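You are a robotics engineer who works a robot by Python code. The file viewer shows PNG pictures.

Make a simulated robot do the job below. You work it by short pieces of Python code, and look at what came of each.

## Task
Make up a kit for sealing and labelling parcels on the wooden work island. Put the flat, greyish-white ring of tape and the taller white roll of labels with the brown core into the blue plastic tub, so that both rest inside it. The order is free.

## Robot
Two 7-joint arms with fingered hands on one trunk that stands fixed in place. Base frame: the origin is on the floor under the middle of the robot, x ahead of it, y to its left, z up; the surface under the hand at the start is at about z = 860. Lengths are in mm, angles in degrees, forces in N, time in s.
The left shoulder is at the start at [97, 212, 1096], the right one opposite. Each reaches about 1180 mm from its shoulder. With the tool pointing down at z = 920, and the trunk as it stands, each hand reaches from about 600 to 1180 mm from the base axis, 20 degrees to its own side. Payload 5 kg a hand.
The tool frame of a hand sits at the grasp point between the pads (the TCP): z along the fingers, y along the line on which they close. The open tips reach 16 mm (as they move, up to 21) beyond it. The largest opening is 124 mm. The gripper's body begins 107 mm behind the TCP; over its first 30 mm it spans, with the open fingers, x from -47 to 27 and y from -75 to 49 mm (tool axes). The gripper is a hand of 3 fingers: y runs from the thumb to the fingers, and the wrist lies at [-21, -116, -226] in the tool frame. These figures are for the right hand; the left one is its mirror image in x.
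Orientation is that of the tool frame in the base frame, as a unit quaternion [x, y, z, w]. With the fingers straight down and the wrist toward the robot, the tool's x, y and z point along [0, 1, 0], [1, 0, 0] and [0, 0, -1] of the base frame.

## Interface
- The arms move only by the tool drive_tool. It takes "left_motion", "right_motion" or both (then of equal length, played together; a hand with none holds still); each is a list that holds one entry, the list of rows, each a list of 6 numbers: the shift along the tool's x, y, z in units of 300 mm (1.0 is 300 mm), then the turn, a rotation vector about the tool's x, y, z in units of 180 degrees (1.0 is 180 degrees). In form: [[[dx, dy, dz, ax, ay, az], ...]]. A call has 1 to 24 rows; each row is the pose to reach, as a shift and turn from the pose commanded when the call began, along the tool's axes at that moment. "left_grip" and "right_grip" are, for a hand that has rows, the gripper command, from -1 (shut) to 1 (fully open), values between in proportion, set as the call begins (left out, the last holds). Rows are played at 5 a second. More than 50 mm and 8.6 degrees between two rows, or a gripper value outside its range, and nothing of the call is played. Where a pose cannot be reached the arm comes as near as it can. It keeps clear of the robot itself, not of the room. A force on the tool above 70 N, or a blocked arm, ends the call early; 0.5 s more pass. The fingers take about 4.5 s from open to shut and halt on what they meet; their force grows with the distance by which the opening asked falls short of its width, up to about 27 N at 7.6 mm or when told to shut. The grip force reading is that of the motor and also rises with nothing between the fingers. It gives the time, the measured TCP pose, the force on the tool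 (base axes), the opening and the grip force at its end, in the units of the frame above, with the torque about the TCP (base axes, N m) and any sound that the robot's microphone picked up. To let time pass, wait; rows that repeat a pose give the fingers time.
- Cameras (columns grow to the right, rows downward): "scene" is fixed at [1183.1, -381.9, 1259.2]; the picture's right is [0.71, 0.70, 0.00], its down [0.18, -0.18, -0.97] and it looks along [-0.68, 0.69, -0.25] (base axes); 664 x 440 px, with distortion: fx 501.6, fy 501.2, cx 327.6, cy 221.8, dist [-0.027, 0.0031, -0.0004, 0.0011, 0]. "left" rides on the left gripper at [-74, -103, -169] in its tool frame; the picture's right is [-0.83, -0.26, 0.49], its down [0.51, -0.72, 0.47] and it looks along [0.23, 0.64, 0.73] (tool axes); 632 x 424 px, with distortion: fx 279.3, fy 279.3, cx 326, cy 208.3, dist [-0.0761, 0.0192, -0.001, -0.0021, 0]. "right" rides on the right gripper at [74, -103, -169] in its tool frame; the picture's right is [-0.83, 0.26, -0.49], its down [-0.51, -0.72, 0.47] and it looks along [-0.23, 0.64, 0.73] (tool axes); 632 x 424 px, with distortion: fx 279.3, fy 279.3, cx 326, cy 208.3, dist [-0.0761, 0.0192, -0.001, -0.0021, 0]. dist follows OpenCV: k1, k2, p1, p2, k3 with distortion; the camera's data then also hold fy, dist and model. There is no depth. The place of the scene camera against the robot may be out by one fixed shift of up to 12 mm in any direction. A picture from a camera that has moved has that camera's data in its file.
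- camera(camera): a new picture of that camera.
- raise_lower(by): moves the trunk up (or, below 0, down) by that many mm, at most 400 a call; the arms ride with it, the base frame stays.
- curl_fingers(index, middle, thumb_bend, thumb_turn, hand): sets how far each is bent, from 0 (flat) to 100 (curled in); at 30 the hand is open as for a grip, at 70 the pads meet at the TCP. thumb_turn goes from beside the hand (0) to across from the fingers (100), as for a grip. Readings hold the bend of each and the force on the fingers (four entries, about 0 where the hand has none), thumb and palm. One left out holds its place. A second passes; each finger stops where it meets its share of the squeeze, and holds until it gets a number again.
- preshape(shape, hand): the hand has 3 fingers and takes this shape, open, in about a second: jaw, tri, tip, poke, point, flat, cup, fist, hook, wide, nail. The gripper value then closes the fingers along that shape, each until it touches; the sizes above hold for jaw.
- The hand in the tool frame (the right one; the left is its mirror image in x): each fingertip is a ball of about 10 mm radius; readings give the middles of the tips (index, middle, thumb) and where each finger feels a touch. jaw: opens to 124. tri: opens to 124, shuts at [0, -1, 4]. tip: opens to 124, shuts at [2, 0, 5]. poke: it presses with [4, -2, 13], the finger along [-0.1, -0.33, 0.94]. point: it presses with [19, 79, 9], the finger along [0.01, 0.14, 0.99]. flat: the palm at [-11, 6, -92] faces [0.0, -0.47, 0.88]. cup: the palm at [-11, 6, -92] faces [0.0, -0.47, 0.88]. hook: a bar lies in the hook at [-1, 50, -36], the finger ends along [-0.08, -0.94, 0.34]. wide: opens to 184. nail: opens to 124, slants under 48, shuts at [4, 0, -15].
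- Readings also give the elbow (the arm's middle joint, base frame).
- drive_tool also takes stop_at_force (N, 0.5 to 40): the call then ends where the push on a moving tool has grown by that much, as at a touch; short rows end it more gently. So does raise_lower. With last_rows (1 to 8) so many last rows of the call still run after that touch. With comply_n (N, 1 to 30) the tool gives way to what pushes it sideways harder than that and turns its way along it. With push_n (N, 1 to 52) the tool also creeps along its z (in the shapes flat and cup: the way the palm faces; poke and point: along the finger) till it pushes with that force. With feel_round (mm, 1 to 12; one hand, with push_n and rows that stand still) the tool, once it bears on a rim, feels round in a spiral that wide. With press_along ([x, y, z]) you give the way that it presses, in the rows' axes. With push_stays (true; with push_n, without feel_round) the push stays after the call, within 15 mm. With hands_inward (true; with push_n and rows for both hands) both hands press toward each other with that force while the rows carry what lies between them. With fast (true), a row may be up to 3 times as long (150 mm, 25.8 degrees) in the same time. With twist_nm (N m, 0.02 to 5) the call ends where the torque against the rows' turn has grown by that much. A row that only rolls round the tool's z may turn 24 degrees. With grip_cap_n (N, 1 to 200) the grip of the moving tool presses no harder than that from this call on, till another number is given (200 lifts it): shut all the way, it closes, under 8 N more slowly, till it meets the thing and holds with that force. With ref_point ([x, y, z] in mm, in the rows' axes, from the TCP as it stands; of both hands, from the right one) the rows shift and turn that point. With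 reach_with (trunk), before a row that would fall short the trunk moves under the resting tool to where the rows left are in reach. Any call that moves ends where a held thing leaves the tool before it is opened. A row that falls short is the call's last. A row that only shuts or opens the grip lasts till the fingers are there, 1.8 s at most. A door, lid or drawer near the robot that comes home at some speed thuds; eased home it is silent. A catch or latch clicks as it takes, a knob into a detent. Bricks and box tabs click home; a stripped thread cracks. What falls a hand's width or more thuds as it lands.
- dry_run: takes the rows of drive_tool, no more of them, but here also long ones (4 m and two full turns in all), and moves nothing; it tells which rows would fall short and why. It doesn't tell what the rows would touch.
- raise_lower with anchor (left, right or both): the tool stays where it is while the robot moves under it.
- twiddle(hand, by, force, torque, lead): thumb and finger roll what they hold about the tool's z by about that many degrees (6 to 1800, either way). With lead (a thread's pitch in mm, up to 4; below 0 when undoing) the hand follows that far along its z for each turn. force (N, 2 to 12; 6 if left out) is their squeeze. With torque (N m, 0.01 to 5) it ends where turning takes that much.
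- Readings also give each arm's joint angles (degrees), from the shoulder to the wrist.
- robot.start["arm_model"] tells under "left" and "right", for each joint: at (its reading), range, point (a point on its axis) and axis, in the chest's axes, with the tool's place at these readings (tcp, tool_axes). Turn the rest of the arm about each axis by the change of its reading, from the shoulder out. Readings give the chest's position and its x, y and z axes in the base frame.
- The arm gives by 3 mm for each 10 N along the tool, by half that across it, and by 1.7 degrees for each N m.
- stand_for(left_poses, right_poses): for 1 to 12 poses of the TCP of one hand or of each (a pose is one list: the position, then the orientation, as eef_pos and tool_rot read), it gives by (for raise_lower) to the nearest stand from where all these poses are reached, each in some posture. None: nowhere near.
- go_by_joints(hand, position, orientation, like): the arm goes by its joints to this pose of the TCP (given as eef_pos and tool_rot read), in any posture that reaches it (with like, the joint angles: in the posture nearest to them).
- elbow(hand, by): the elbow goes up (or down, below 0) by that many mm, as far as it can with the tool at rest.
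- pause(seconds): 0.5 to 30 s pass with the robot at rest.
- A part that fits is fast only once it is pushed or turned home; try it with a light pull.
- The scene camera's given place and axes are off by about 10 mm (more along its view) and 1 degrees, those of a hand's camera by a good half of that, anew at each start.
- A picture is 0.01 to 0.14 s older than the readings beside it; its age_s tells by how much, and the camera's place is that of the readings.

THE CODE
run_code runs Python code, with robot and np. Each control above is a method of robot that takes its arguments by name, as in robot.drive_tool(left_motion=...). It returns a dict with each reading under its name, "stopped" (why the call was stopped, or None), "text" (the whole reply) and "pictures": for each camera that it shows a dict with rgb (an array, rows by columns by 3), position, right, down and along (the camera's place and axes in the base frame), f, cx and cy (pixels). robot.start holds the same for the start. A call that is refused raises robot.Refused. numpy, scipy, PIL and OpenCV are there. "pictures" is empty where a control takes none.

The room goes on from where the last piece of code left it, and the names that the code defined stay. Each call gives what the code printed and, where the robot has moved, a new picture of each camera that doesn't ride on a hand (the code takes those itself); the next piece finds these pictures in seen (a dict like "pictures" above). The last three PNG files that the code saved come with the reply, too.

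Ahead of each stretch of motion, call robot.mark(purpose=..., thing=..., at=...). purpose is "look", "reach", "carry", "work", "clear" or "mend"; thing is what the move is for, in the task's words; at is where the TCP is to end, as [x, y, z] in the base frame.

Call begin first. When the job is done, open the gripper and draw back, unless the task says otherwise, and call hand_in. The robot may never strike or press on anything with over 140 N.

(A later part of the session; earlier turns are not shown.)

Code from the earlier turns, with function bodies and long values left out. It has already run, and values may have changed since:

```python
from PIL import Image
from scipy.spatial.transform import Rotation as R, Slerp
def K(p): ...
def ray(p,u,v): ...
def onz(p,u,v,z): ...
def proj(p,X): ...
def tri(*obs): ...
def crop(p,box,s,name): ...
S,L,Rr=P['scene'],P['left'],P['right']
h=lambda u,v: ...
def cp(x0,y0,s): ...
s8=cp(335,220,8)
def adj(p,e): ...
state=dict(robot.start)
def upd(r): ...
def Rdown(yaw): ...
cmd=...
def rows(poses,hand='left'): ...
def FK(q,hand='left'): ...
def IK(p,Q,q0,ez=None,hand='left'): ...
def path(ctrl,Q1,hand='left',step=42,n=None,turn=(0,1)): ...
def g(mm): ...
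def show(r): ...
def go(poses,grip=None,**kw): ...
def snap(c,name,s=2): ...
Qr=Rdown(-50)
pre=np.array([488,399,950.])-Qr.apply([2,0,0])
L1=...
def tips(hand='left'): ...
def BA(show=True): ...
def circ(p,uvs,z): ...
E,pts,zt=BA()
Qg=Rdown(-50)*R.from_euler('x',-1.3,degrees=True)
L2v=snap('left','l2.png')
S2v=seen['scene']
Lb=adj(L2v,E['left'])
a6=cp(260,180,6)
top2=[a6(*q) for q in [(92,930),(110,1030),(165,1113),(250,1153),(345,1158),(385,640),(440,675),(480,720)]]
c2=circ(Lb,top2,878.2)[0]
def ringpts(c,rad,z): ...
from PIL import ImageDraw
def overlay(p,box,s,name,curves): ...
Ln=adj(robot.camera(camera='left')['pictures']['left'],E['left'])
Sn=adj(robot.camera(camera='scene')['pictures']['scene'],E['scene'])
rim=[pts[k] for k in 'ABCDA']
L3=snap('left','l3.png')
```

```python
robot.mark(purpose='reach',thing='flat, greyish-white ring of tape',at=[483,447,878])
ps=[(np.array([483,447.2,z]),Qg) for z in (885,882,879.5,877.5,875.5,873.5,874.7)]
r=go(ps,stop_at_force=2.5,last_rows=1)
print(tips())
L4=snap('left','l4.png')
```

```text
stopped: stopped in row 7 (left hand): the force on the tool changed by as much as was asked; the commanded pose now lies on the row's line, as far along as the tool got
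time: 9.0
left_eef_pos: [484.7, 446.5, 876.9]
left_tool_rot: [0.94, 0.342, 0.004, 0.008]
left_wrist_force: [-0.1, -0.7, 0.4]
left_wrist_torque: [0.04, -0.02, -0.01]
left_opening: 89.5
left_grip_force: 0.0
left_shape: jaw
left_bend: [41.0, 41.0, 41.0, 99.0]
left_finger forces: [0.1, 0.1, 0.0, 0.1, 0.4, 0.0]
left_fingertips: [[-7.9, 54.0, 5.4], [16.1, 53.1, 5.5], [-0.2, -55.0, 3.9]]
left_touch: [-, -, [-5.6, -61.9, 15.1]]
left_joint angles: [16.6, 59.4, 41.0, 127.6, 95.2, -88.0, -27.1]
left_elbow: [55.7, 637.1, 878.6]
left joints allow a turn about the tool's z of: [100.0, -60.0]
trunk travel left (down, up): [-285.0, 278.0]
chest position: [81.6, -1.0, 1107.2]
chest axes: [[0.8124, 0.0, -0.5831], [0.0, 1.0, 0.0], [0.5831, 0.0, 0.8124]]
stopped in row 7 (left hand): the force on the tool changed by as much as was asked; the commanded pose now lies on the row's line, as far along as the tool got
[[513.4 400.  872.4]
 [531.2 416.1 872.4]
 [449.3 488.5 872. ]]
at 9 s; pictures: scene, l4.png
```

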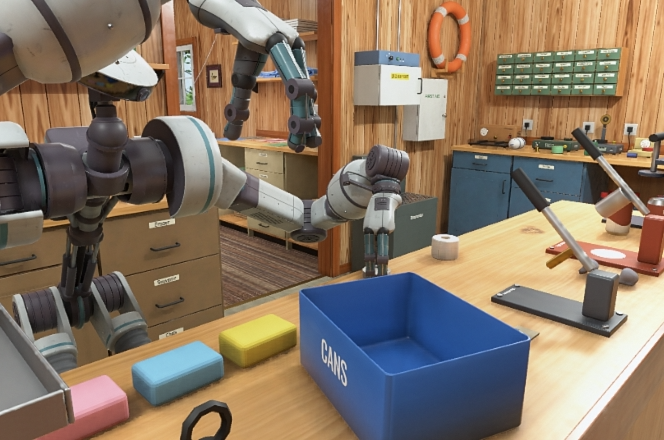

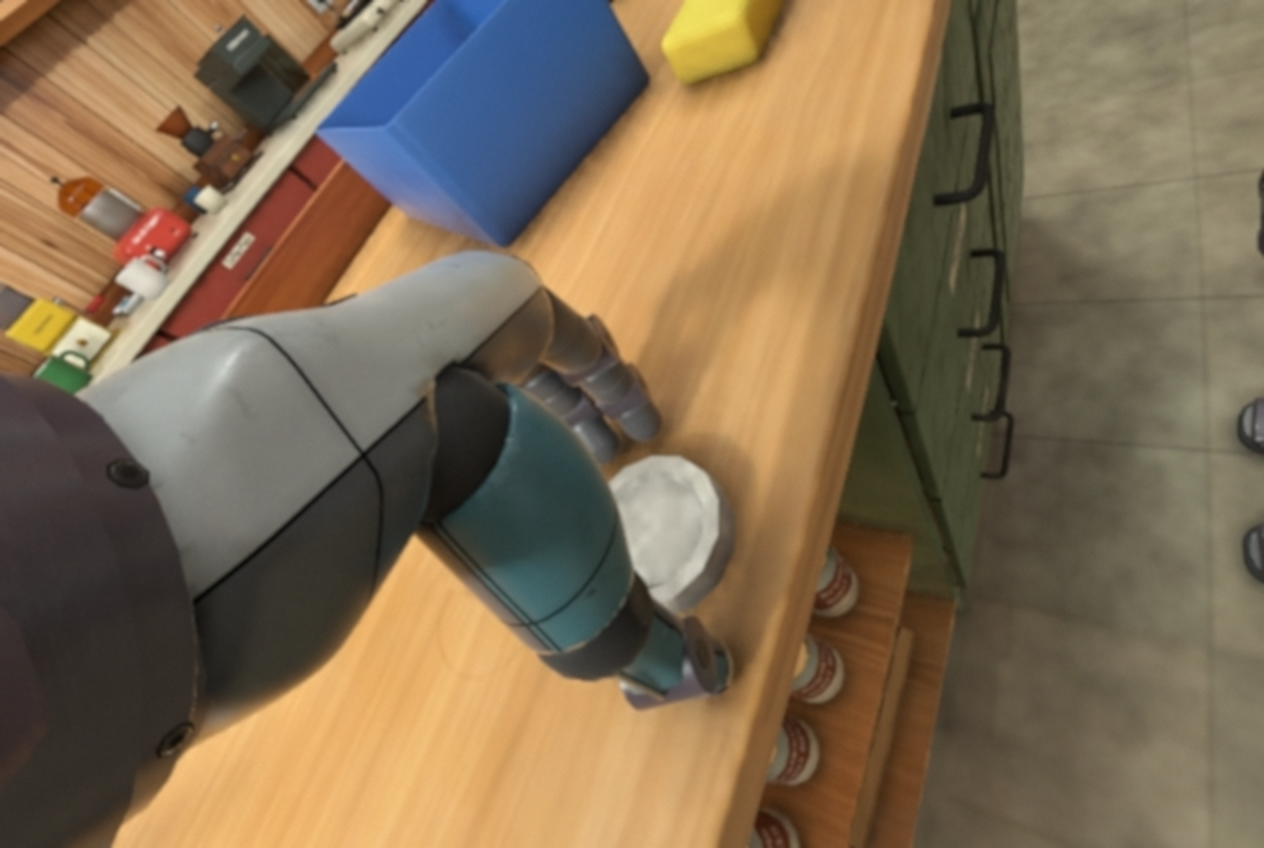

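```python
p0,Q0=cmd['left']
r=go([(p0+[0,0,1.2],Q0)]*7,-1,grip_cap_n=15)
print(tips())
L5=snap('left','l5.png')
```

```text
stopped: None
time: 10.9
left_eef_pos: [484.0, 446.5, 877.0]
left_tool_rot: [0.94, 0.342, 0.003, 0.008]
left_wrist_force: [0.0, 0.7, 0.5]
left_mean force: [-0.17, 0.0, -0.06]
left_wrist_torque: [0.03, -0.01, 0.01]
left_opening: 54.3
left_grip_force: 13.6
left_shape: jaw
left_bend: [53.0, 54.0, 50.0, 100.0]
left_finger forces: [0.9, 0.3, 0.0, 0.0, 1.5, 0.0]
left_fingertips: [[-7.9, 34.6, 5.5], [15.5, 35.5, 4.3], [-0.2, -42.3, 4.4]]
left_touch: [[-4.1, 28.0, 4.8], [13.6, 26.3, 5.7], [1.4, -32.9, 4.8]]
left_joint angles: [16.7, 59.5, 41.1, 127.7, 95.3, -88.0, -27.0]
left_elbow: [55.7, 637.1, 878.6]
left joints allow a turn about the tool's z of: [100.0, -60.0]
trunk travel left (down, up): [-285.0, 278.0]
chest position: [81.7, -1.0, 1107.3]
chest axes: [[0.8124, 0.0, -0.5831], [0.0, 1.0, 0.0], [0.5831, 0.0, 0.8124]]
[[500.2 414.8 872.1]
 [518.7 429.2 873.3]
 [456.7 478.7 871.9]]
at 11 s; pictures: scene, l5.png
```

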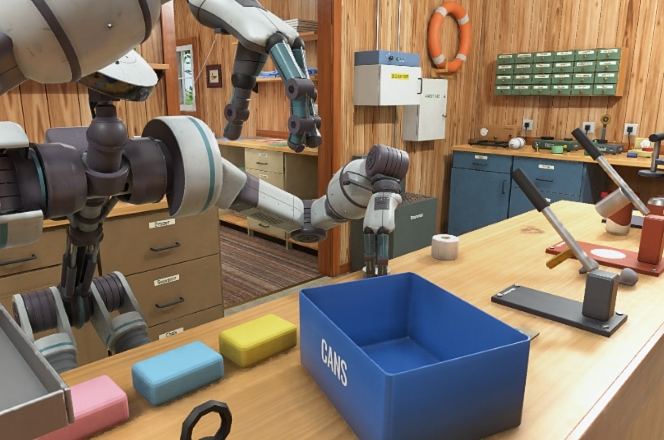

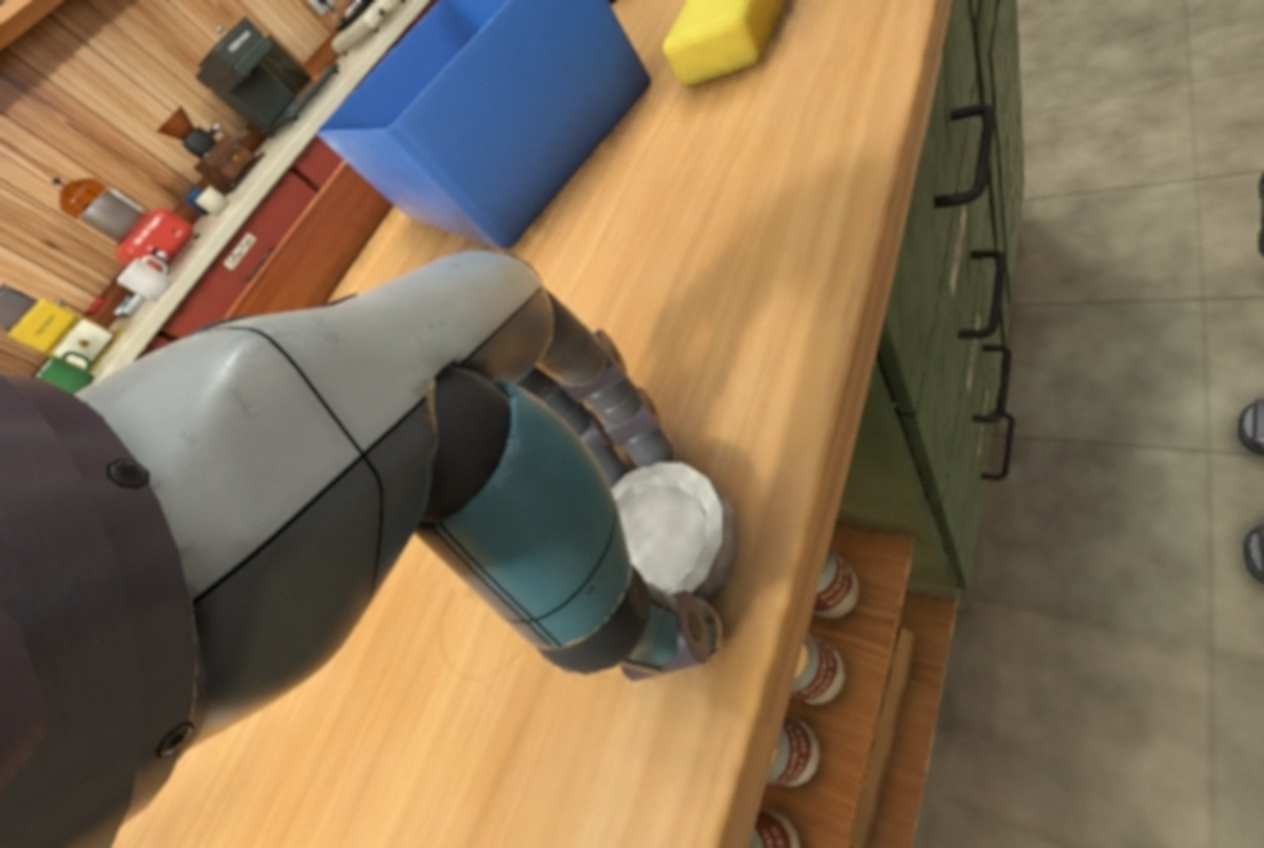

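```python
def sim(q,poses,W=np.ones(7)):
    q=np.array(q,float); out=[]
    for p,Q in poses:
        for it in range(4):
            t,M,pp=FK(q); e=np.r_[p-t,300*(Q*R.from_matrix(M).inv()).as_rotvec()]
            J=np.zeros((6,7))
            for i in range(7):
                dq=np.zeros(7);dq[i]=.01; t2,M2,_=FK(q+dq); J[:,i]=np.r_[t2-t,300*(R.from_matrix(M2)*R.from_matrix(M).inv()).as_rotvec()]/.01
            q=q+W*(np.linalg.pinv(J*W)@e)
        out.append((q.copy(),FK(q)[2][3],FK(q)[2][5]))
    return out
sv=cmd['left']; cmd['left']=(np.array(robot.start['left_eef_pos']),Rdown(0)); pp=path([[486,410,1110],pre],Qr); cmd['left']=sv
print(sim(robot.start['left_joint angles'],pp)[-1])
print('edge',[onz(adj(L5,E['left']),*h(*q),861) for q in [(935,30),(858,400),(760,800)]])
tc=np.mean([pts[k] for k in 'ABCD'],0); u=(pts['D']-pts['A']+pts['C']-pts['B']); u[2]=0; u/=np.linalg.norm(u); v=np.array([-u[1],u[0],0])
print(tc,u*100)
Qp=Rdown(-70)*R.from_euler('x',-1.0,degrees=True)
pr=tc-48*u+2*v; print(pr)
p0=cmd['left'][0]
pp=path([[p0[0],p0[1],1090],[pr[0]-60,pr[1]+70,1110],[pr[0],pr[1],1100],[pr[0],pr[1],1015]],Qp)
dn=[(np.array([pr[0],pr[1],z]),Qp) for z in (980,940,910,882)]
for (p,Q),o in zip(pp+dn,sim(state['left_joint angles'],pp+dn)): print(p,*o)
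print(robot.dry_run(left_motion=[rows(pp+dn[-1:])])['text'])
```

```text
(array([ 21.7,  69.1,  39.7, 131.2, 101. , -86.1, -15.7]), array([ 88.7, 665.9, 944.5]), array([ 428.4,  500.1, 1175.5]))
edge [array([425.3, 123.7, 861. ]), array([421.9, 374.4, 861. ]), array([419.9, 517.5, 861. ])]
[803.6 122.1 981.1] [ 93.9 -34.5   0. ]
[759.2 140.5 981.1]
[484.7 446.5 882.1] [ 16.9  59.9  41.5 127.6  95.9 -88.4 -26.8] [ 52.8 636.4 879.1] [ 424.1  551.8 1105.6]
[485.1 446.  893.6] [ 17.6  60.9  41.8 127.4  97.1 -88.9 -26.4] [ 57.7 640.4 886. ] [ 425.2  551.8 1117. ]
[486.8 444.2 911.5] [ 18.9  62.7  42.  127.1  98.9 -89.3 -25.5] [ 66.2 646.8 898.3] [ 428.2  550.6 1134.9]
[491.1 439.5 934.5] [ 20.7  65.5  41.5 126.5 101.4 -89.3 -24.4] [ 78.1 655.8 917.7] [ 434.1  546.8 1157.9]
[499.3 430.4 960.6] [ 23.1  69.4  40.  125.7 104.2 -88.1 -23. ] [ 92.8 666.7 946.5] [ 444.2  538.8 1184.1]
[512.2 416.1 987.3] [ 25.8  74.8  36.8 124.5 107.5 -85.1 -22. ] [108.3 678.1 987.9] [ 459.5  525.6 1210.8]
[ 529.9  396.7 1012.4] [ 28.2  82.2  32.2 123.  111.7 -79.6 -21.9] [ 122.1  687.3 1046. ] [ 479.7  507.4 1235.8]
[ 551.4  372.9 1034.2] [ 28.9  92.   27.4 121.1 117.7 -71.4 -23.8] [ 133.5  688.3 1124.8] [ 503.9  484.8 1257.6]
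[ 575.7  346.  1052.2] [ 25.8 102.5  25.9 118.8 125.1 -63.1 -27.5] [ 150.1  674.5 1206.8] [ 531.1  459.1 1275.7]
[ 601.7  317.2 1066.3] [ 20.2 110.4  28.6 116.2 131.2 -57.8 -30.8] [ 177.3  653.  1263.7] [ 560.1  431.4 1289.7]
[ 628.4  287.4 1076.5] [ 14.6 116.6  32.1 113.4 135.8 -54.5 -33.2] [ 209.5  629.8 1300.9] [ 589.9  402.7 1299.9]
[ 655.1  257.7 1082.8] [  9.7 121.9  35.5 110.2 139.3 -52.3 -35.2] [ 242.7  606.  1325.8] [ 619.6  374.  1306.3]
[ 681.   228.9 1085.3] [  5.2 126.4  38.5 107.  142.  -50.9 -36.9] [ 275.1  582.5 1341.8] [ 648.3  346.  1308.7]
[ 705.1  201.8 1083.6] [  1.3 130.4  41.1 103.9 144.1 -49.8 -38.5] [ 305.6  560.  1350.8] [ 675.2  319.6 1307.1]
[ 726.6  177.6 1077.1] [ -2.3 133.7  43.1 101.1 145.6 -48.8 -39.9] [ 332.9  539.7 1354. ] [ 699.1  296.1 1300.6]
[ 743.8  158.2 1064.8] [ -5.5 136.2  44.5  98.9 146.4 -47.7 -41.2] [ 355.9  523.5 1352.1] [ 718.5  277.1 1288.3]
[ 754.4  146.1 1047.4] [ -8.  137.6  45.2  97.9 146.6 -46.5 -42.4] [ 372.2  514.2 1346.4] [ 730.9  265.4 1270.8]
[ 758.3  141.5 1030.4] [ -9.7 138.1  45.4  97.8 146.4 -45.4 -43.4] [ 381.   511.4 1339.8] [ 736.3  261.1 1253.8]
[ 759.2  140.6 1019. ] [-10.6 138.1  45.3  98.  146.2 -44.7 -44. ] [ 385.   511.5 1335.1] [ 738.   260.3 1242.4]
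[ 759.2  140.5 1015. ] [-10.9 138.   45.3  98.1 146.1 -44.4 -44.3] [ 386.1  511.7 1333.4] [ 738.3  260.3 1238.4]
[759.2 140.5 980. ] [-13.1 137.8  44.4  99.2 145.1 -41.4 -45. ] [ 394.2  513.3 1321.1] [ 738.3  260.3 1203.4]
[759.2 140.5 940. ] [-15.8 137.8  43.6 100.2 143.9 -38.1 -46. ] [ 404.3  514.  1306.1] [ 738.3  260.3 1163.4]
[759.2 140.5 910. ] [-18.  137.8  43.  100.6 143.1 -35.7 -46.8] [ 412.5  513.9 1294. ] [ 738.3  260.3 1133.4]
[759.2 140.5 882. ] [-20.2 137.9  42.5 100.8 142.4 -33.5 -47.6] [ 420.3  513.2 1282. ] [ 738.3  260.3 1105.4]
every row is in reach
left fingertips at the last pose, as now bent (base frame): [[762.0, 104.0, 878.0], [785.0, 112.0, 878.0], [744.0, 179.0, 877.0]]
at 11 s; pictures: scene
```

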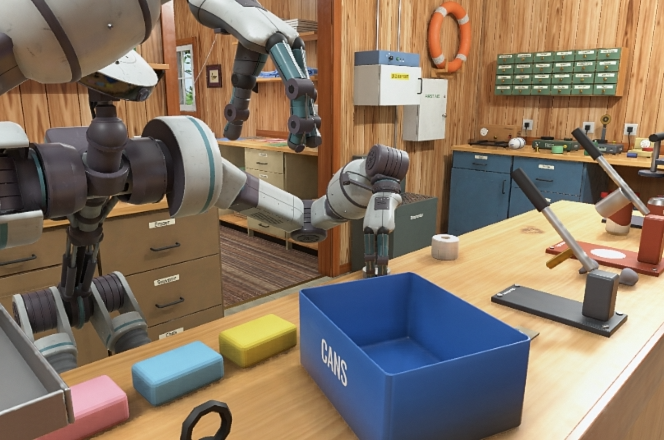

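```python
robot.mark(purpose='carry',thing='flat, greyish-white ring of tape',at=[759,140,881])
p0,Q0=cmd['left']
r=go([(p0+[0,0,z],Q0) for z in (3,11,25)])
ff=r['left_finger forces']
if not r['stopped'] and ff[4]>4 and r['left_opening']>48:
    pp=path([[p0[0],p0[1],1050],[pr[0]-70,pr[1]+80,1085],[pr[0],pr[1],1070],[pr[0],pr[1],1015]],Qp)
    r=go(pp)
L6=snap('left','l6.png'); R6=snap('right','r6.png')
```

```text
stopped: None
time: 11.9
left_eef_pos: [483.0, 446.9, 904.4]
left_tool_rot: [0.94, 0.342, 0.003, 0.008]
left_wrist_force: [-0.1, -0.1, -0.1]
left_wrist_torque: [-0.01, -0.03, -0.05]
left_opening: 49.7
left_grip_force: 15.2
left_shape: jaw
left_bend: [54.0, 54.0, 53.0, 100.0]
left_finger forces: [7.8, 4.9, 0.1, 0.0, 14.2, 0.0]
left_fingertips: [[-9.1, 34.3, 4.8], [15.1, 33.6, 5.4], [0.0, -38.9, 4.0]]
left_touch: [[-4.9, 28.4, 5.3], [13.8, 27.2, 4.8], [1.9, -31.1, 4.1]]
left_joint angles: [17.9, 61.3, 42.6, 127.6, 97.6, -89.2, -25.2]
left_elbow: [60.7, 642.6, 890.2]
left joints allow a turn about the tool's z of: [60.0, -60.0]
trunk travel left (down, up): [-285.0, 278.0]
chest position: [81.6, -1.1, 1107.3]
chest axes: [[0.8124, 0.0001, -0.583], [0.0, 1.0, 0.0001], [0.583, -0.0001, 0.8124]]
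stopped: None
time: 15.9
left_eef_pos: [758.6, 138.6, 1014.8]
left_tool_rot: [0.985, 0.171, 0.001, 0.01]
left_wrist_force: [-0.4, 0.4, -0.6]
left_wrist_torque: [0.01, 0.03, 0.03]
left_opening: 49.4
left_grip_force: 14.9
left_shape: jaw
left_bend: [54.0, 54.0, 53.0, 100.0]
left_finger forces: [7.5, 5.0, 0.0, 0.0, 14.0, 0.0]
left_fingertips: [[-9.1, 34.3, 4.8], [15.1, 33.6, 5.4], [0.0, -38.9, 4.0]]
left_touch: [[-5.7, 27.8, 4.8], [14.4, 25.8, 5.5], [2.1, -31.1, 4.0]]
left_joint angles: [-16.2, 135.0, 53.6, 98.1, 138.2, -47.6, -38.8]
left_elbow: [390.5, 529.3, 1297.7]
left joints allow a turn about the tool's z of: [70.0, -130.0]
trunk travel left (down, up): [-285.0, 278.0]
chest position: [80.7, -0.2, 1107.6]
chest axes: [[0.8122, -0.0001, -0.5834], [0.0, 1.0, -0.0001], [0.5834, 0.0001, 0.8122]]
at 16 s; pictures: scene, l6.png, r6.png
```

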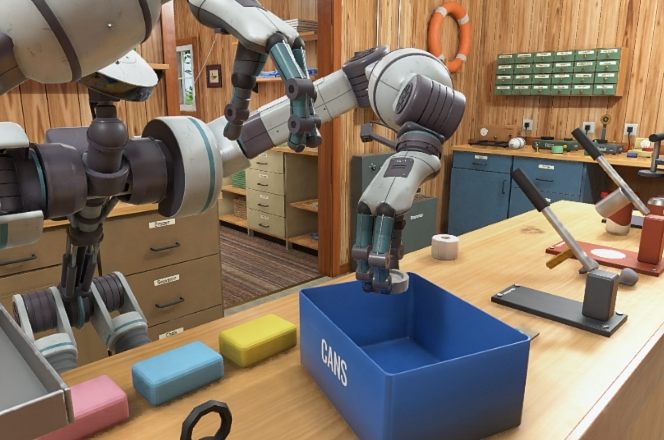

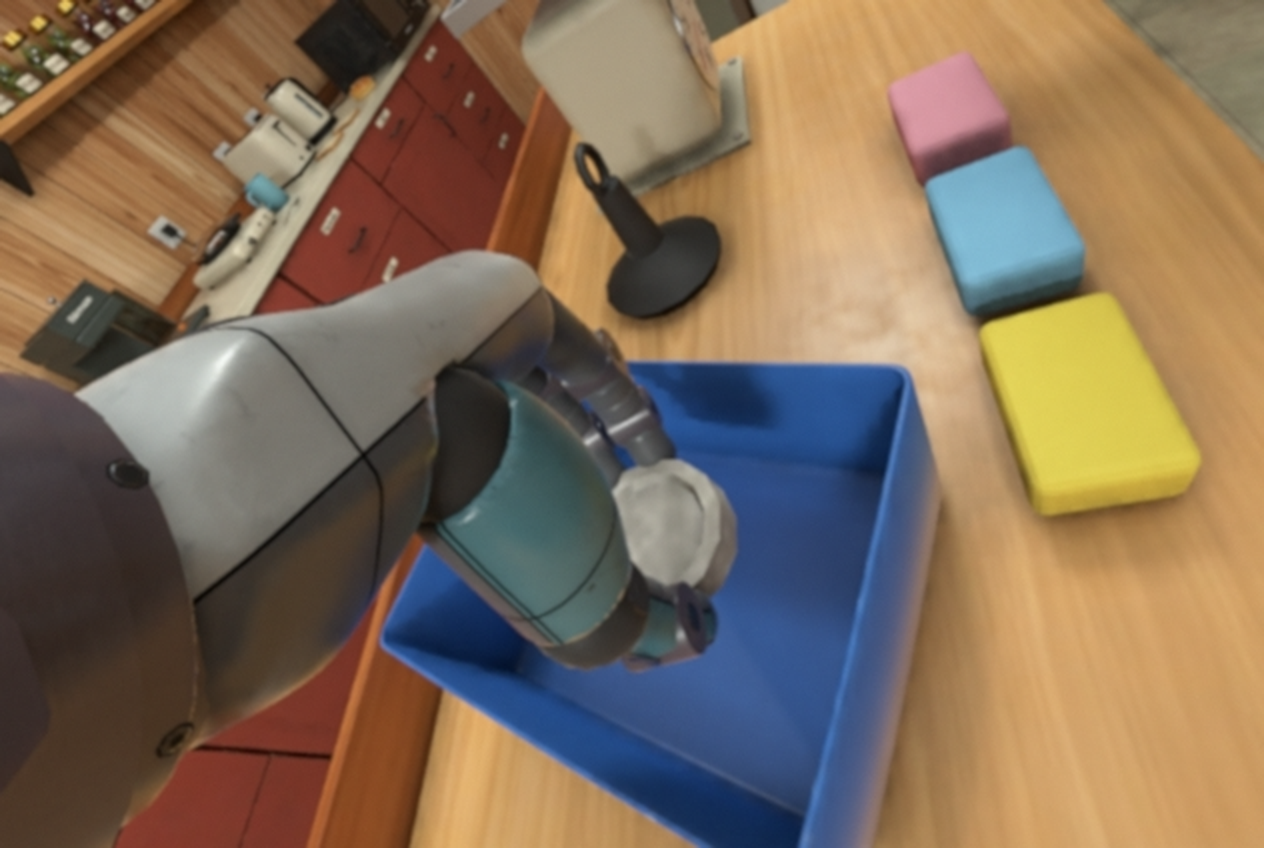

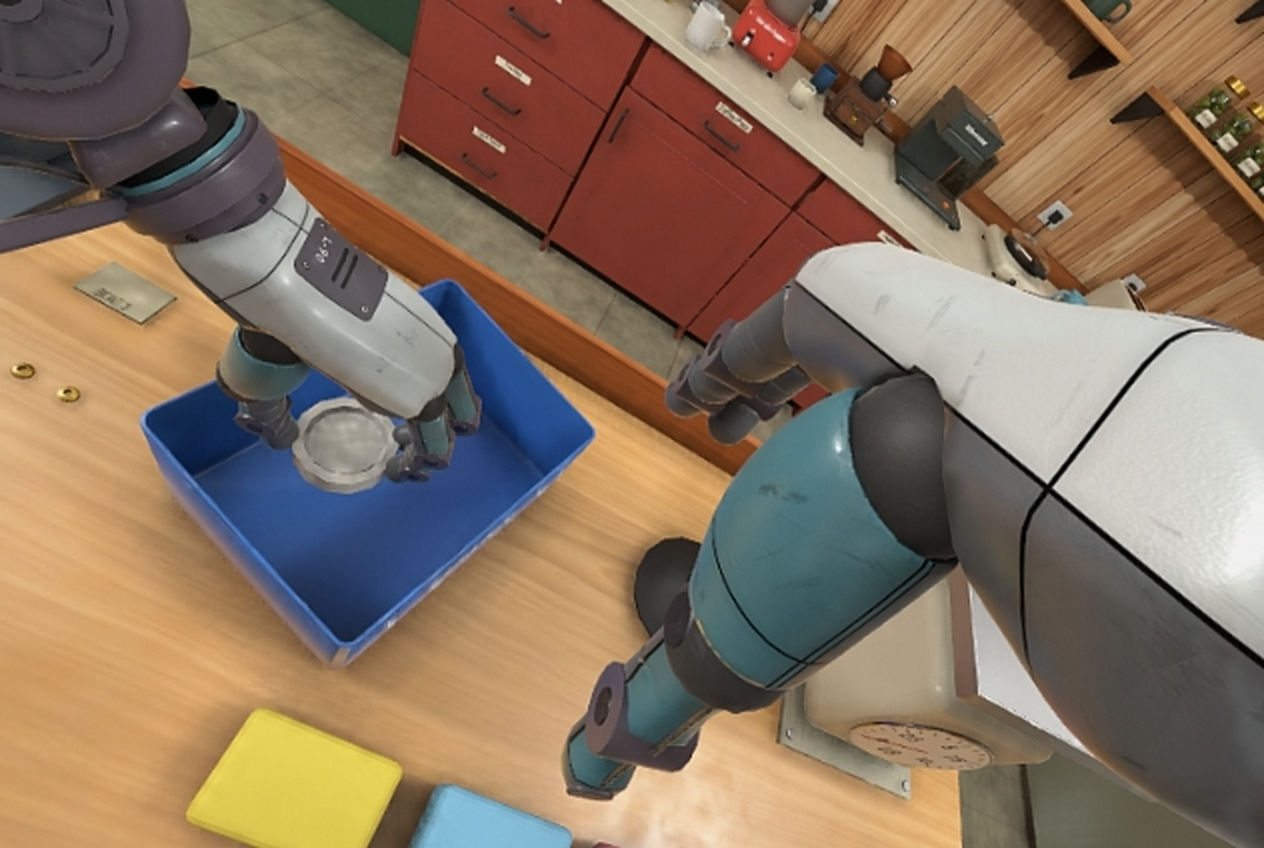

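```python
La=adj(L6,E['left']); print(onz(La,*h(906,368),981),pts['A'],onz(La,*h(382,642),981),pts['C'])
r=go(path([[pr[0],pr[1],892]],Qp,n=7))
if not r['stopped'] and np.linalg.norm(r['left_wrist_force'])<3:
    r=go([(np.array([pr[0],pr[1],z]),Qp) for z in (888,885,882.5,880.5,878.5,876.5,874.5)],stop_at_force=2.5)
L7=snap('left','l7.png'); R7=snap('right','r7.png')
```

```text
[654.8  74.3 981. ] [653.3  76.1 981.1] [953.9 169.1 981. ] [954.2 169.  980.9]
stopped: None
time: 17.6
left_eef_pos: [757.5, 140.4, 891.9]
left_tool_rot: [0.985, 0.171, 0.0, 0.01]
left_wrist_force: [0.5, 0.1, -0.3]
left_wrist_torque: [-0.02, 0.0, 0.0]
left_opening: 49.8
left_grip_force: 15.1
left_shape: jaw
left_bend: [54.0, 55.0, 53.0, 100.0]
left_finger forces: [8.6, 6.0, 0.0, 0.0, 14.6, 0.0]
left_fingertips: [[-8.1, 33.9, 4.7], [13.8, 33.8, 5.3], [0.0, -38.9, 4.0]]
left_touch: [[-5.3, 28.3, 5.4], [14.1, 26.3, 5.2], [2.1, -31.4, 3.2]]
left_joint angles: [-24.7, 134.4, 51.1, 100.7, 133.3, -38.2, -40.8]
left_elbow: [415.6, 533.0, 1250.8]
left joints allow a turn about the tool's z of: [80.0, -30.0]
trunk travel left (down, up): [-285.0, 278.0]
chest position: [80.8, -0.3, 1107.5]
chest axes: [[0.8121, 0.0, -0.5836], [0.0, 1.0, 0.0], [0.5836, 0.0, 0.8121]]
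stopped: stopped in row 6 (left hand): the force on the tool changed by as much as was asked; the commanded pose now lies on the row's line, as far along as the tool got
time: 19.3
left_eef_pos: [757.5, 140.3, 882.2]
left_tool_rot: [0.985, 0.171, 0.001, 0.01]
left_wrist_force: [0.7, -0.4, 0.9]
left_wrist_torque: [0.03, -0.03, 0.01]
left_opening: 49.8
left_grip_force: 15.0
left_shape: jaw
left_bend: [54.0, 55.0, 53.0, 100.0]
left_finger forces: [8.6, 6.5, 0.0, 0.0, 14.7, 0.0]
left_fingertips: [[-8.1, 33.9, 4.7], [13.8, 33.8, 5.3], [0.0, -38.9, 4.0]]
left_touch: [[-4.2, 27.6, 5.1], [14.3, 25.8, 5.5], [2.5, -31.4, 4.1]]
left_joint angles: [-25.5, 134.5, 50.9, 100.8, 132.7, -37.3, -40.8]
left_elbow: [420.0, 534.3, 1247.7]
left joints allow a turn about the tool's z of: [80.0, -20.0]
trunk travel left (down, up): [-285.0, 279.0]
chest position: [80.6, -0.3, 1107.5]
chest axes: [[0.8122, 0.0, -0.5834], [0.0, 1.0, 0.0], [0.5834, 0.0, 0.8122]]
stopped in row 6 (left hand): the force on the tool changed by as much as was asked; the commanded pose now lies on the row's line, as far along as the tool got
at 19 s; pictures: scene, l7.png, r7.png
```

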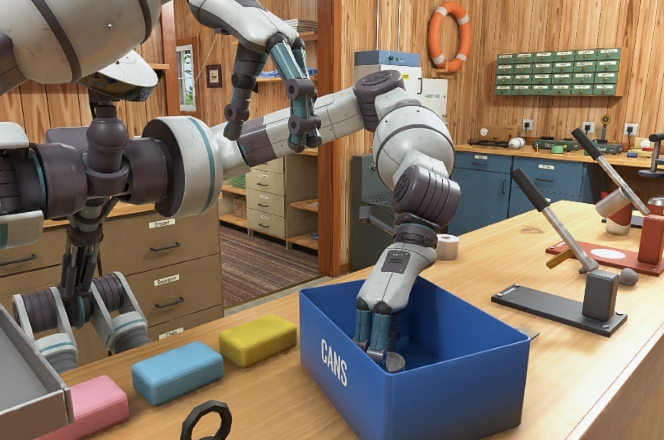

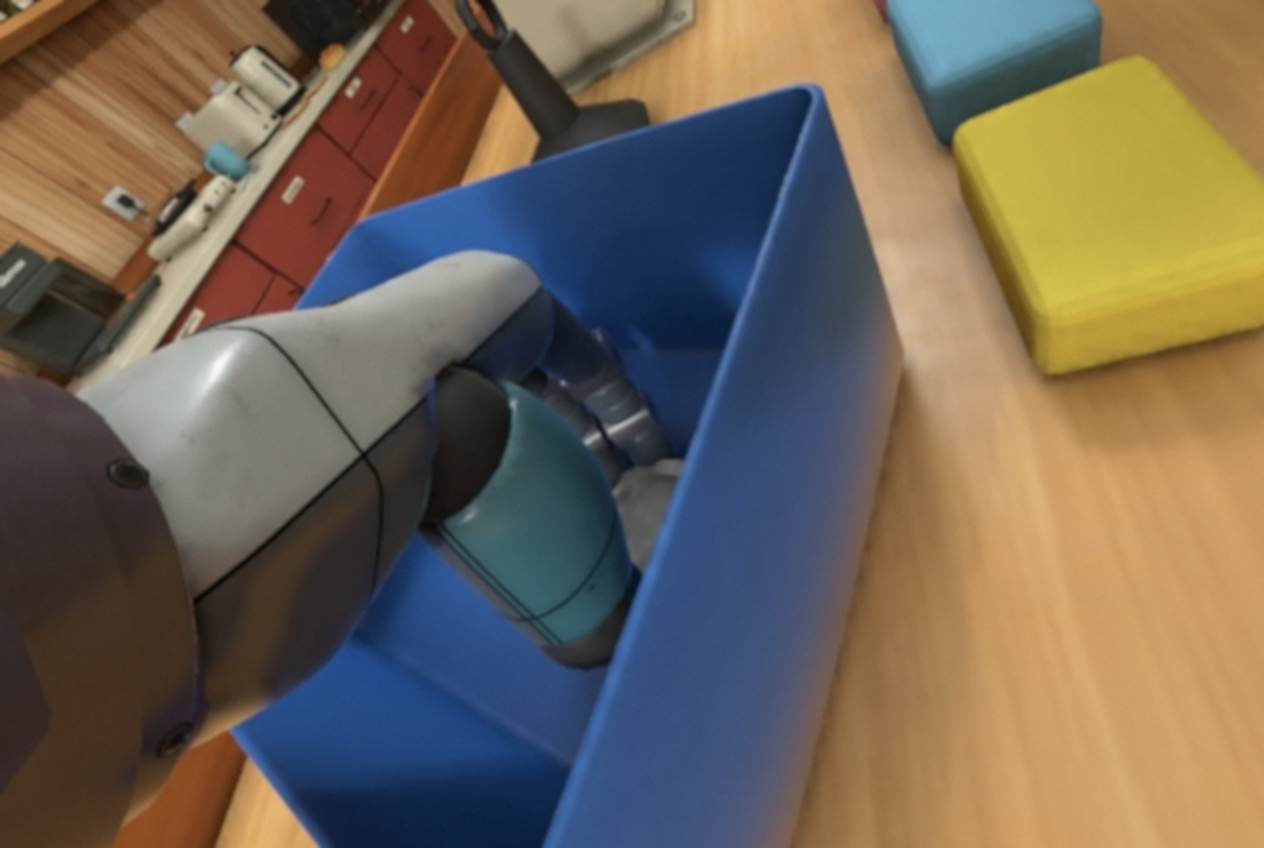

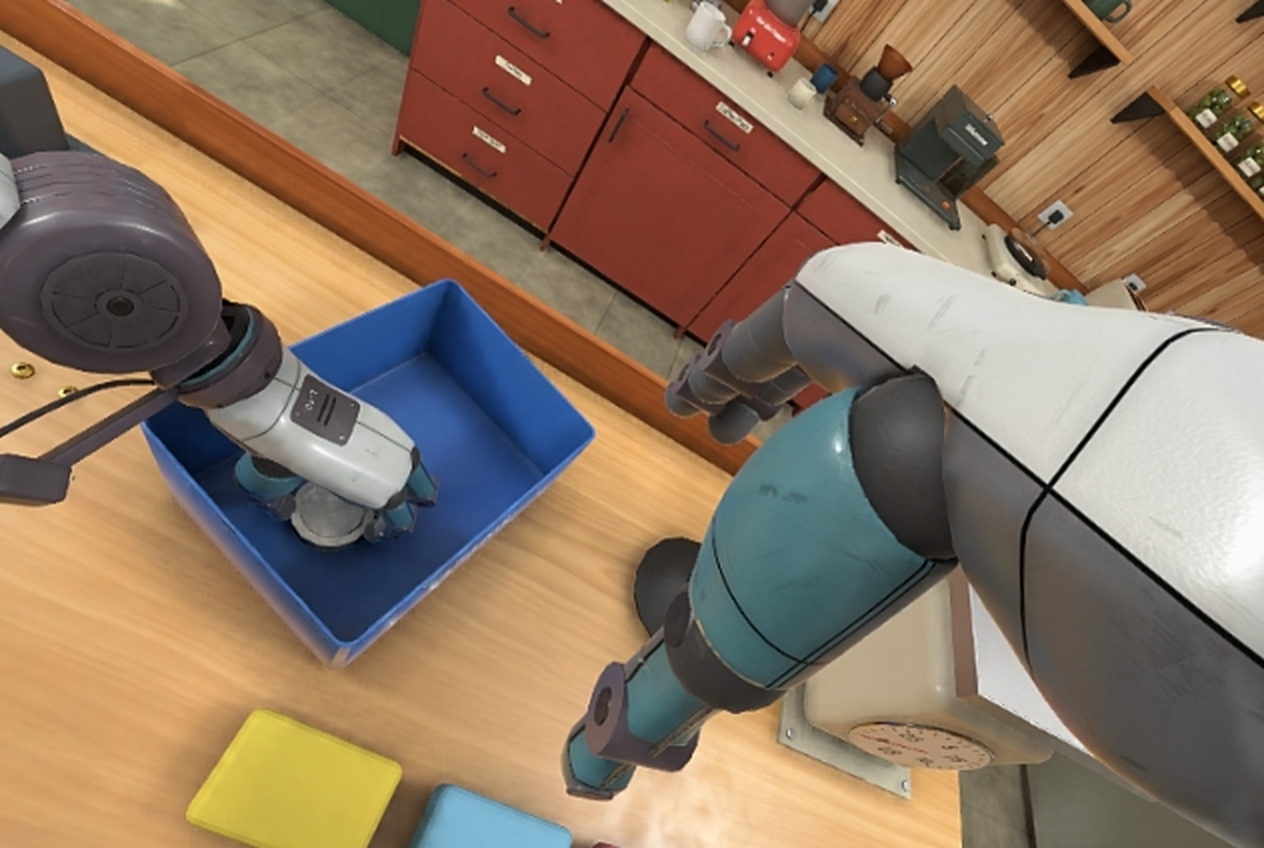

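```python
Sa=adj(S,E['scene']); La=adj(L,E['left'])
fb=onz(Sa,*s8(878,322),862); d=fb-Sa['position']; dh=d[:2]/np.linalg.norm(d[:2]); cr=fb[:2]+dh*33; print('roll',cr,[onz(Sa,*s8(884,143),z) for z in (908,912,916)])
overlay(La,(310,290,400,380),8,'a.png',[ringpts(cr,33,912),ringpts(cr,33,862)])
overlay(Sa,(415,220,475,275),12,'b.png',[ringpts(cr,33,912),ringpts(cr,33,862)])
p0,Q0=cmd['left']
robot.mark(purpose='clear',thing='flat, greyish-white ring of tape',at=[758,140,1010])
r=go([(p0+[0,0,.5],Q0)]*4,g(78))
R8=snap('right','r8.png')
Ql=Rdown(-35)*R.from_euler('x',-1.0,degrees=True)
pl=np.r_[cr,985]-Ql.apply([2.5,-1,0])
sv=cmd['left']; up=path([[p0[0],p0[1],1012]],Q0,n=6); cmd['left']=up[-1]
pp=path([[p0[0]-20,p0[1]+20,1070],[540,400,1080],[pl[0],pl[1]-20,1060],pl],Ql,step=47); cmd['left']=sv
print(len(pp))
for (p,Q),o in zip(up+pp,sim(state['left_joint angles'],up+pp)): print(p,*o,round(np.linalg.norm((o[2]-pts['lever'])[:2])))
print(robot.dry_run(left_motion=[rows(up[-1:]+pp[1:]+[(pl-[0,0,95],Ql)])])['text'])
```

```text
roll [512.6 688.1] [array([506.6, 695. , 908. ]), array([514.2, 682.7, 912. ]), array([521.8, 670.4, 916. ])]
stopped: None
time: 21.3
left_eef_pos: [757.5, 140.3, 881.9]
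left_tool_rot: [0.985, 0.171, 0.001, 0.011]
left_wrist_force: [0.2, 0.9, -0.5]
left_mean force: [0.17, 0.14, 0.06]
left_wrist_torque: [0.02, -0.02, 0.02]
left_opening: 79.1
left_grip_force: 0.1
left_shape: jaw
left_bend: [45.0, 45.0, 44.0, 99.0]
left_finger forces: [0.0, 0.0, 0.0, 0.1, 0.1, 0.0]
left_fingertips: [[-8.1, 48.1, 4.8], [16.1, 49.1, 5.2], [0.4, -49.7, 4.3]]
left_joint angles: [-25.6, 134.4, 51.0, 100.8, 132.7, -37.3, -40.9]
left_elbow: [418.6, 532.5, 1247.6]
left joints allow a turn about the tool's z of: [80.0, -20.0]
trunk travel left (down, up): [-285.0, 279.0]
chest position: [80.7, -0.3, 1107.5]
chest axes: [[0.8121, 0.0, -0.5835], [0.0, 1.0, 0.0], [0.5835, 0.0, 0.8121]]
21
[757.5 140.3 892.3] [-24.8 134.3  51.3 100.8 133.  -38.2 -40.7] [ 416.2  534.4 1250.5] [ 737.4  260.8 1115.4] 288
[757.5 140.3 916.2] [-23.1 134.2  51.8 100.6 133.8 -40.1 -40.1] [ 410.9  534.9 1260. ] [ 737.4  260.8 1139.3] 288
[757.5 140.3 947.4] [-21.  134.1  52.7 100.1 134.8 -42.6 -39.4] [ 404.4  534.9 1271.8] [ 737.4  260.8 1170.4] 288
[757.5 140.3 978.5] [-19.  134.2  53.5  99.3 135.9 -45.1 -38.9] [ 398.4  534.2 1283.2] [ 737.4  260.8 1201.6] 288
[ 757.5  140.3 1002.4] [-17.5 134.4  54.2  98.5 136.8 -47.1 -38.4] [ 394.2  533.1 1291.6] [ 737.4  260.8 1225.5] 288
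[ 757.5  140.3 1012. ] [-17.  134.4  54.5  98.2 137.2 -47.9 -38.3] [ 392.6  532.5 1294.9] [ 737.4  260.8 1235.1] 288
[ 756.   141.9 1015.6] [-16.5 134.2  54.4  98.4 137.1 -48.1 -38. ] [ 390.1  533.9 1296.4] [ 735.4  262.3 1238.7] 287
[ 750.2  148.4 1023.8] [-15.3 133.3  54.1  99.2 136.9 -48.5 -37. ] [ 381.6  539.5 1299.5] [ 728.2  268.6 1246.9] 281
[ 739.6  161.4 1032.8] [-13.3 131.5  53.3 100.8 136.3 -49.  -35.7] [ 366.7  550.5 1301.8] [ 715.4  281.1 1255.9] 269
[ 725.2  180.4 1040.9] [-10.8 128.9  52.1 102.9 135.3 -49.7 -34.2] [ 346.1  565.9 1301.7] [ 698.   299.5 1264. ] 254
[ 707.9  204.6 1047.8] [ -7.9 125.5  50.5 105.2 133.9 -50.8 -32.5] [ 320.8  584.5 1297.9] [ 677.2  322.8 1271. ] 236
[ 688.6  233.5 1053.5] [ -4.6 121.5  48.8 107.6 132.1 -52.4 -30.8] [ 291.6  605.  1289.1] [ 654.   350.5 1276.6] 218
[ 668.2  266.2 1057.8] [ -0.9 116.9  46.8 109.8 129.9 -54.7 -29.1] [ 259.7  626.1 1273.9] [ 629.2  381.9 1281. ] 203
[ 647.4  302.2 1060.8] [  3.1 111.7  45.  111.5 127.4 -57.9 -27.5] [ 226.6  646.4 1251.3] [ 603.7  416.1 1284. ] 194
[ 626.6  340.8 1062.5] [  7.2 106.1  43.4 112.6 124.4 -62.2 -26.1] [ 194.5  664.3 1220.7] [ 578.2  452.7 1285.7] 193
[ 606.6  381.1 1062.8] [ 11.2 100.1  42.5 113.1 121.1 -67.4 -24.9] [ 165.6  678.3 1182.6] [ 553.4  490.8 1286.1] 201
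[ 587.9  422.5 1061.8] [ 14.7  93.9  42.6 112.8 117.7 -73.4 -24.2] [ 142.1  687.  1139.7] [ 529.9  529.6 1285.1] 217
[ 570.7  464.  1059.3] [ 17.3  88.2  43.8 111.9 114.4 -79.5 -24.2] [ 124.7  690.4 1097.2] [ 508.1  568.5 1282.7] 238
[ 555.5  504.9 1055.4] [ 18.9  83.4  45.9 110.3 111.4 -85.1 -24.8] [ 112.3  689.6 1060.1] [ 488.5  606.6 1278.8] 264
[ 542.5  544.1 1050. ] [ 19.6  79.5  48.2 108.2 108.8 -89.7 -26.1] [ 103.1  686.7 1031.1] [ 471.5  643.  1273.3] 290
[ 531.9  580.8 1042.9] [ 19.8  76.7  50.4 105.8 106.4 -93.2 -27.9] [  96.2  683.4 1009.6] [ 457.2  676.9 1266.3] 316
[ 523.6  613.8 1034.2] [ 19.7  74.6  52.2 103.4 104.2 -95.5 -29.9] [ 90.7 680.2 994.1] [ 445.7  707.3 1257.6] 339
[ 517.8  642.  1023.8] [ 19.4  73.1  53.4 101.1 102.3 -96.8 -31.9] [ 86.2 677.5 982.6] [ 437.2  733.  1247.2] 359
[ 514.2  663.8 1011.8] [ 19.1  71.9  54.   99.2 100.7 -97.4 -33.7] [ 82.4 675.1 973.6] [ 431.4  752.9 1235.2] 375
[512.5 677.9 999.2] [ 18.7  70.8  54.2  98.1  99.4 -97.3 -34.9] [ 79.1 672.9 965.8] [ 428.   765.4 1222.6] 384
[512.  684.1 989. ] [ 18.4  70.   54.2  97.8  98.5 -96.9 -35.5] [ 76.5 671.  959.8] [ 426.6  770.6 1212.4] 389
[512.  685.5 985. ] [ 18.2  69.7  54.1  97.8  98.1 -96.7 -35.6] [ 75.4 670.3 957.4] [ 426.2  771.6 1208.5] 390
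every row is in reach
left fingertips at the last pose, as now bent (base frame): [[546.0, 650.0, 886.0], [560.0, 669.0, 886.0], [470.0, 713.0, 885.0]]
at 21 s; pictures: scene, a.png, b.png, r8.png
```

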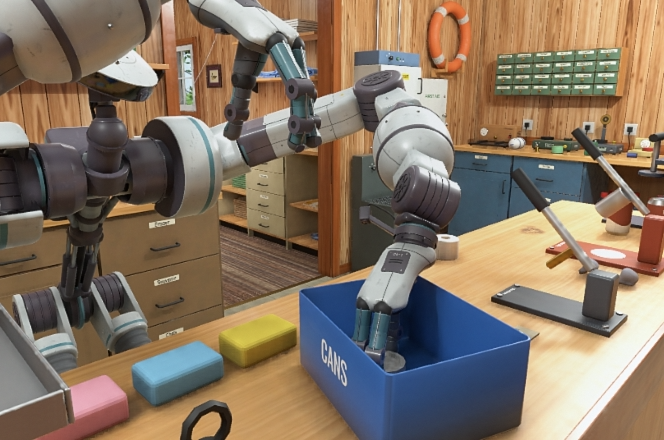

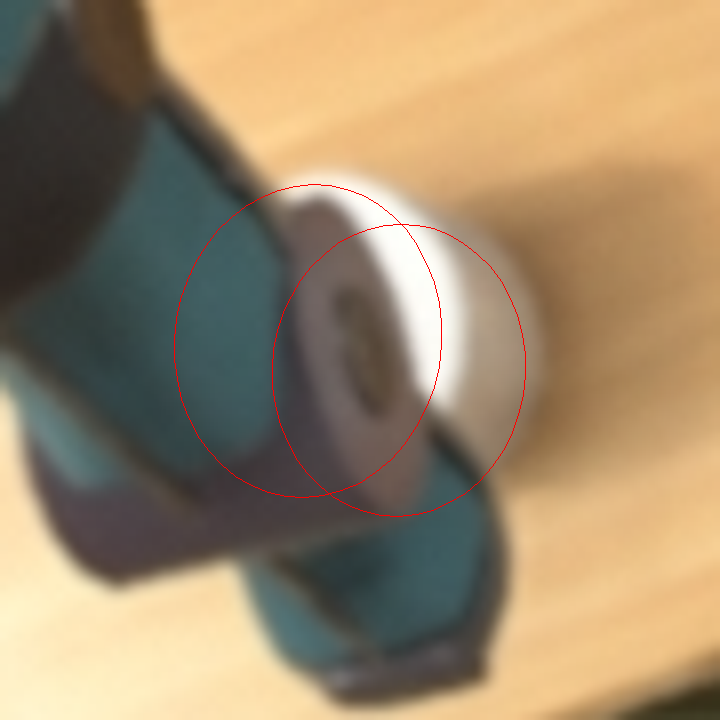

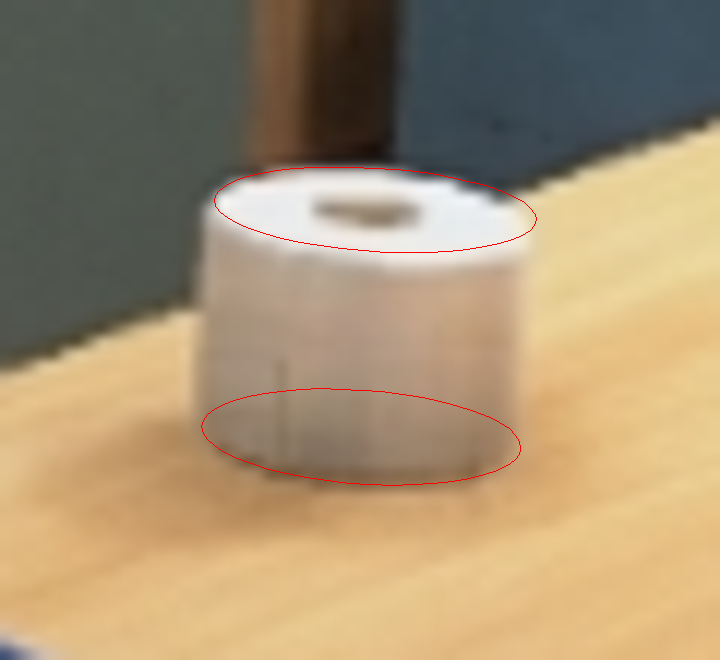

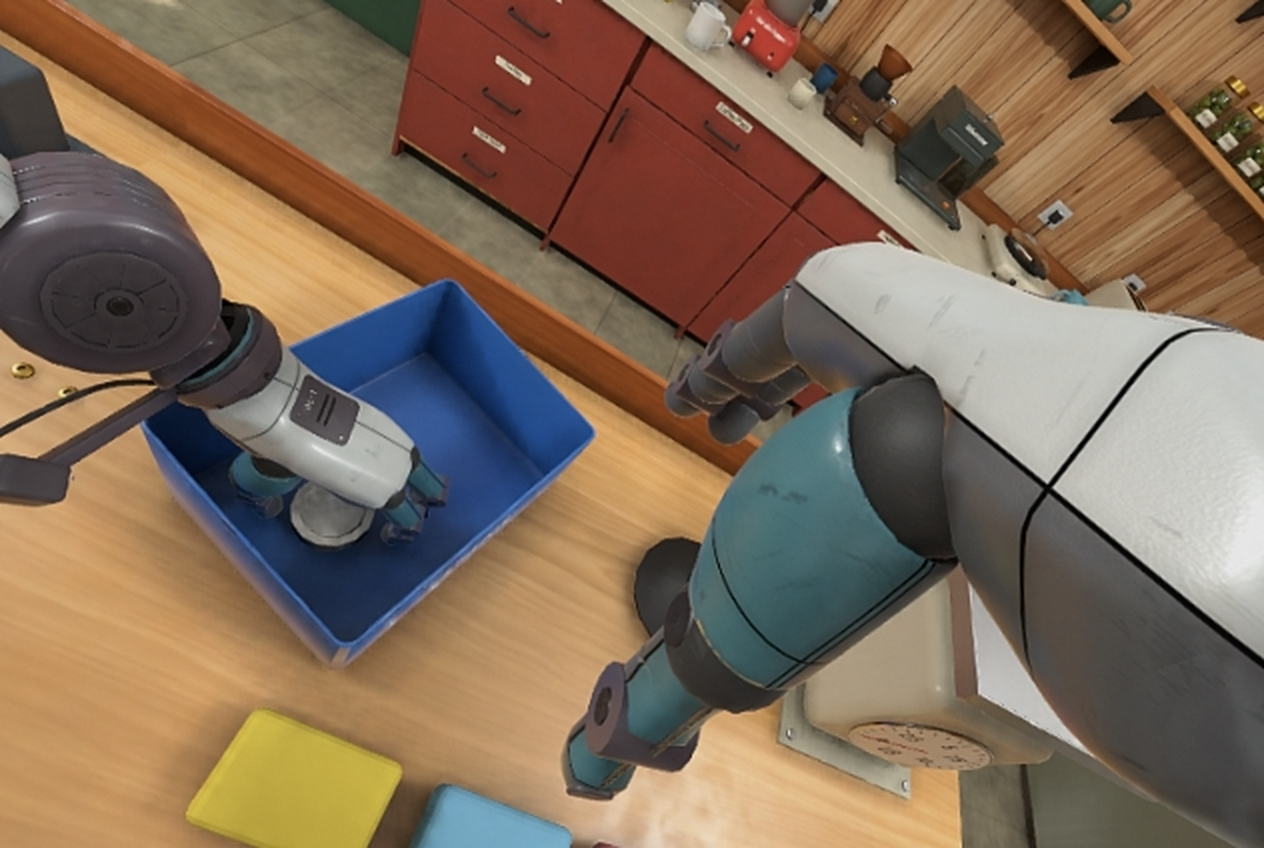

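```python
cr=np.array([514,684.]); pl=np.r_[cr,975]-Ql.apply([2.5,-1,0])
p0,Q0=cmd['left']
r=go(path([[p0[0],p0[1],1012]],Q0,n=6))
if not r['stopped']:
    robot.mark(purpose='reach',thing='white roll of labels with the brown core',at=[513,682,893])
    r=go(path([[p0[0]-20,p0[1]+20,1070],[540,400,1080],[pl[0],pl[1]-20,1050],pl],Ql,step=47),g(100))
L9=snap('left','l9.png'); R9=snap('right','r9.png')
overlay(adj(L9,E['left']),(290,200,420,370),6,'a.png',[ringpts(cr,33,911),ringpts(cr,33,862)])
```

```text
stopped: None
time: 23.0
left_eef_pos: [758.4, 139.6, 1010.6]
left_tool_rot: [0.985, 0.171, 0.001, 0.011]
left_wrist_force: [0.3, 0.1, -0.7]
left_wrist_torque: [-0.03, -0.01, 0.01]
left_opening: 79.2
left_grip_force: 0.1
left_shape: jaw
left_bend: [45.0, 45.0, 44.0, 99.0]
left_finger forces: [0.0, 0.0, 0.1, 0.2, 0.0, 0.0]
left_fingertips: [[-8.1, 48.1, 4.8], [16.1, 49.1, 5.2], [0.4, -49.7, 4.3]]
left_joint angles: [-17.6, 134.3, 55.3, 98.3, 136.4, -48.0, -37.7]
left_elbow: [391.5, 533.2, 1292.0]
left joints allow a turn about the tool's z of: [70.0, -130.0]
trunk travel left (down, up): [-285.0, 279.0]
chest position: [80.7, -0.2, 1107.5]
chest axes: [[0.8121, -0.0001, -0.5835], [0.0, 1.0, -0.0001], [0.5835, 0.0001, 0.8121]]
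stopped: None
time: 27.7
left_eef_pos: [512.3, 679.2, 974.4]
left_tool_rot: [0.887, 0.462, 0.004, 0.006]
left_wrist_force: [-0.2, 0.5, 1.0]
left_wrist_torque: [0.0, 0.03, 0.03]
left_opening: 102.0
left_grip_force: 0.0
left_shape: jaw
left_bend: [38.0, 38.0, 37.0, 98.0]
left_finger forces: [0.0, 0.1, 0.0, 0.1, 0.0, 0.0]
left_fingertips: [[-8.6, 59.5, 4.7], [15.9, 58.5, 5.3], [0.1, -61.0, 4.0]]
left_joint angles: [15.8, 69.3, 54.8, 99.1, 98.1, -95.0, -35.4]
left_elbow: [68.0, 670.2, 955.8]
left joints allow a turn about the tool's z of: [140.0, -120.0]
trunk travel left (down, up): [-285.0, 279.0]
chest position: [80.6, -0.4, 1107.6]
chest axes: [[0.8122, 0.0001, -0.5834], [-0.0001, 1.0, 0.0001], [0.5834, 0.0, 0.8122]]
at 28 s; pictures: scene, l9.png, r9.png, a.png
```

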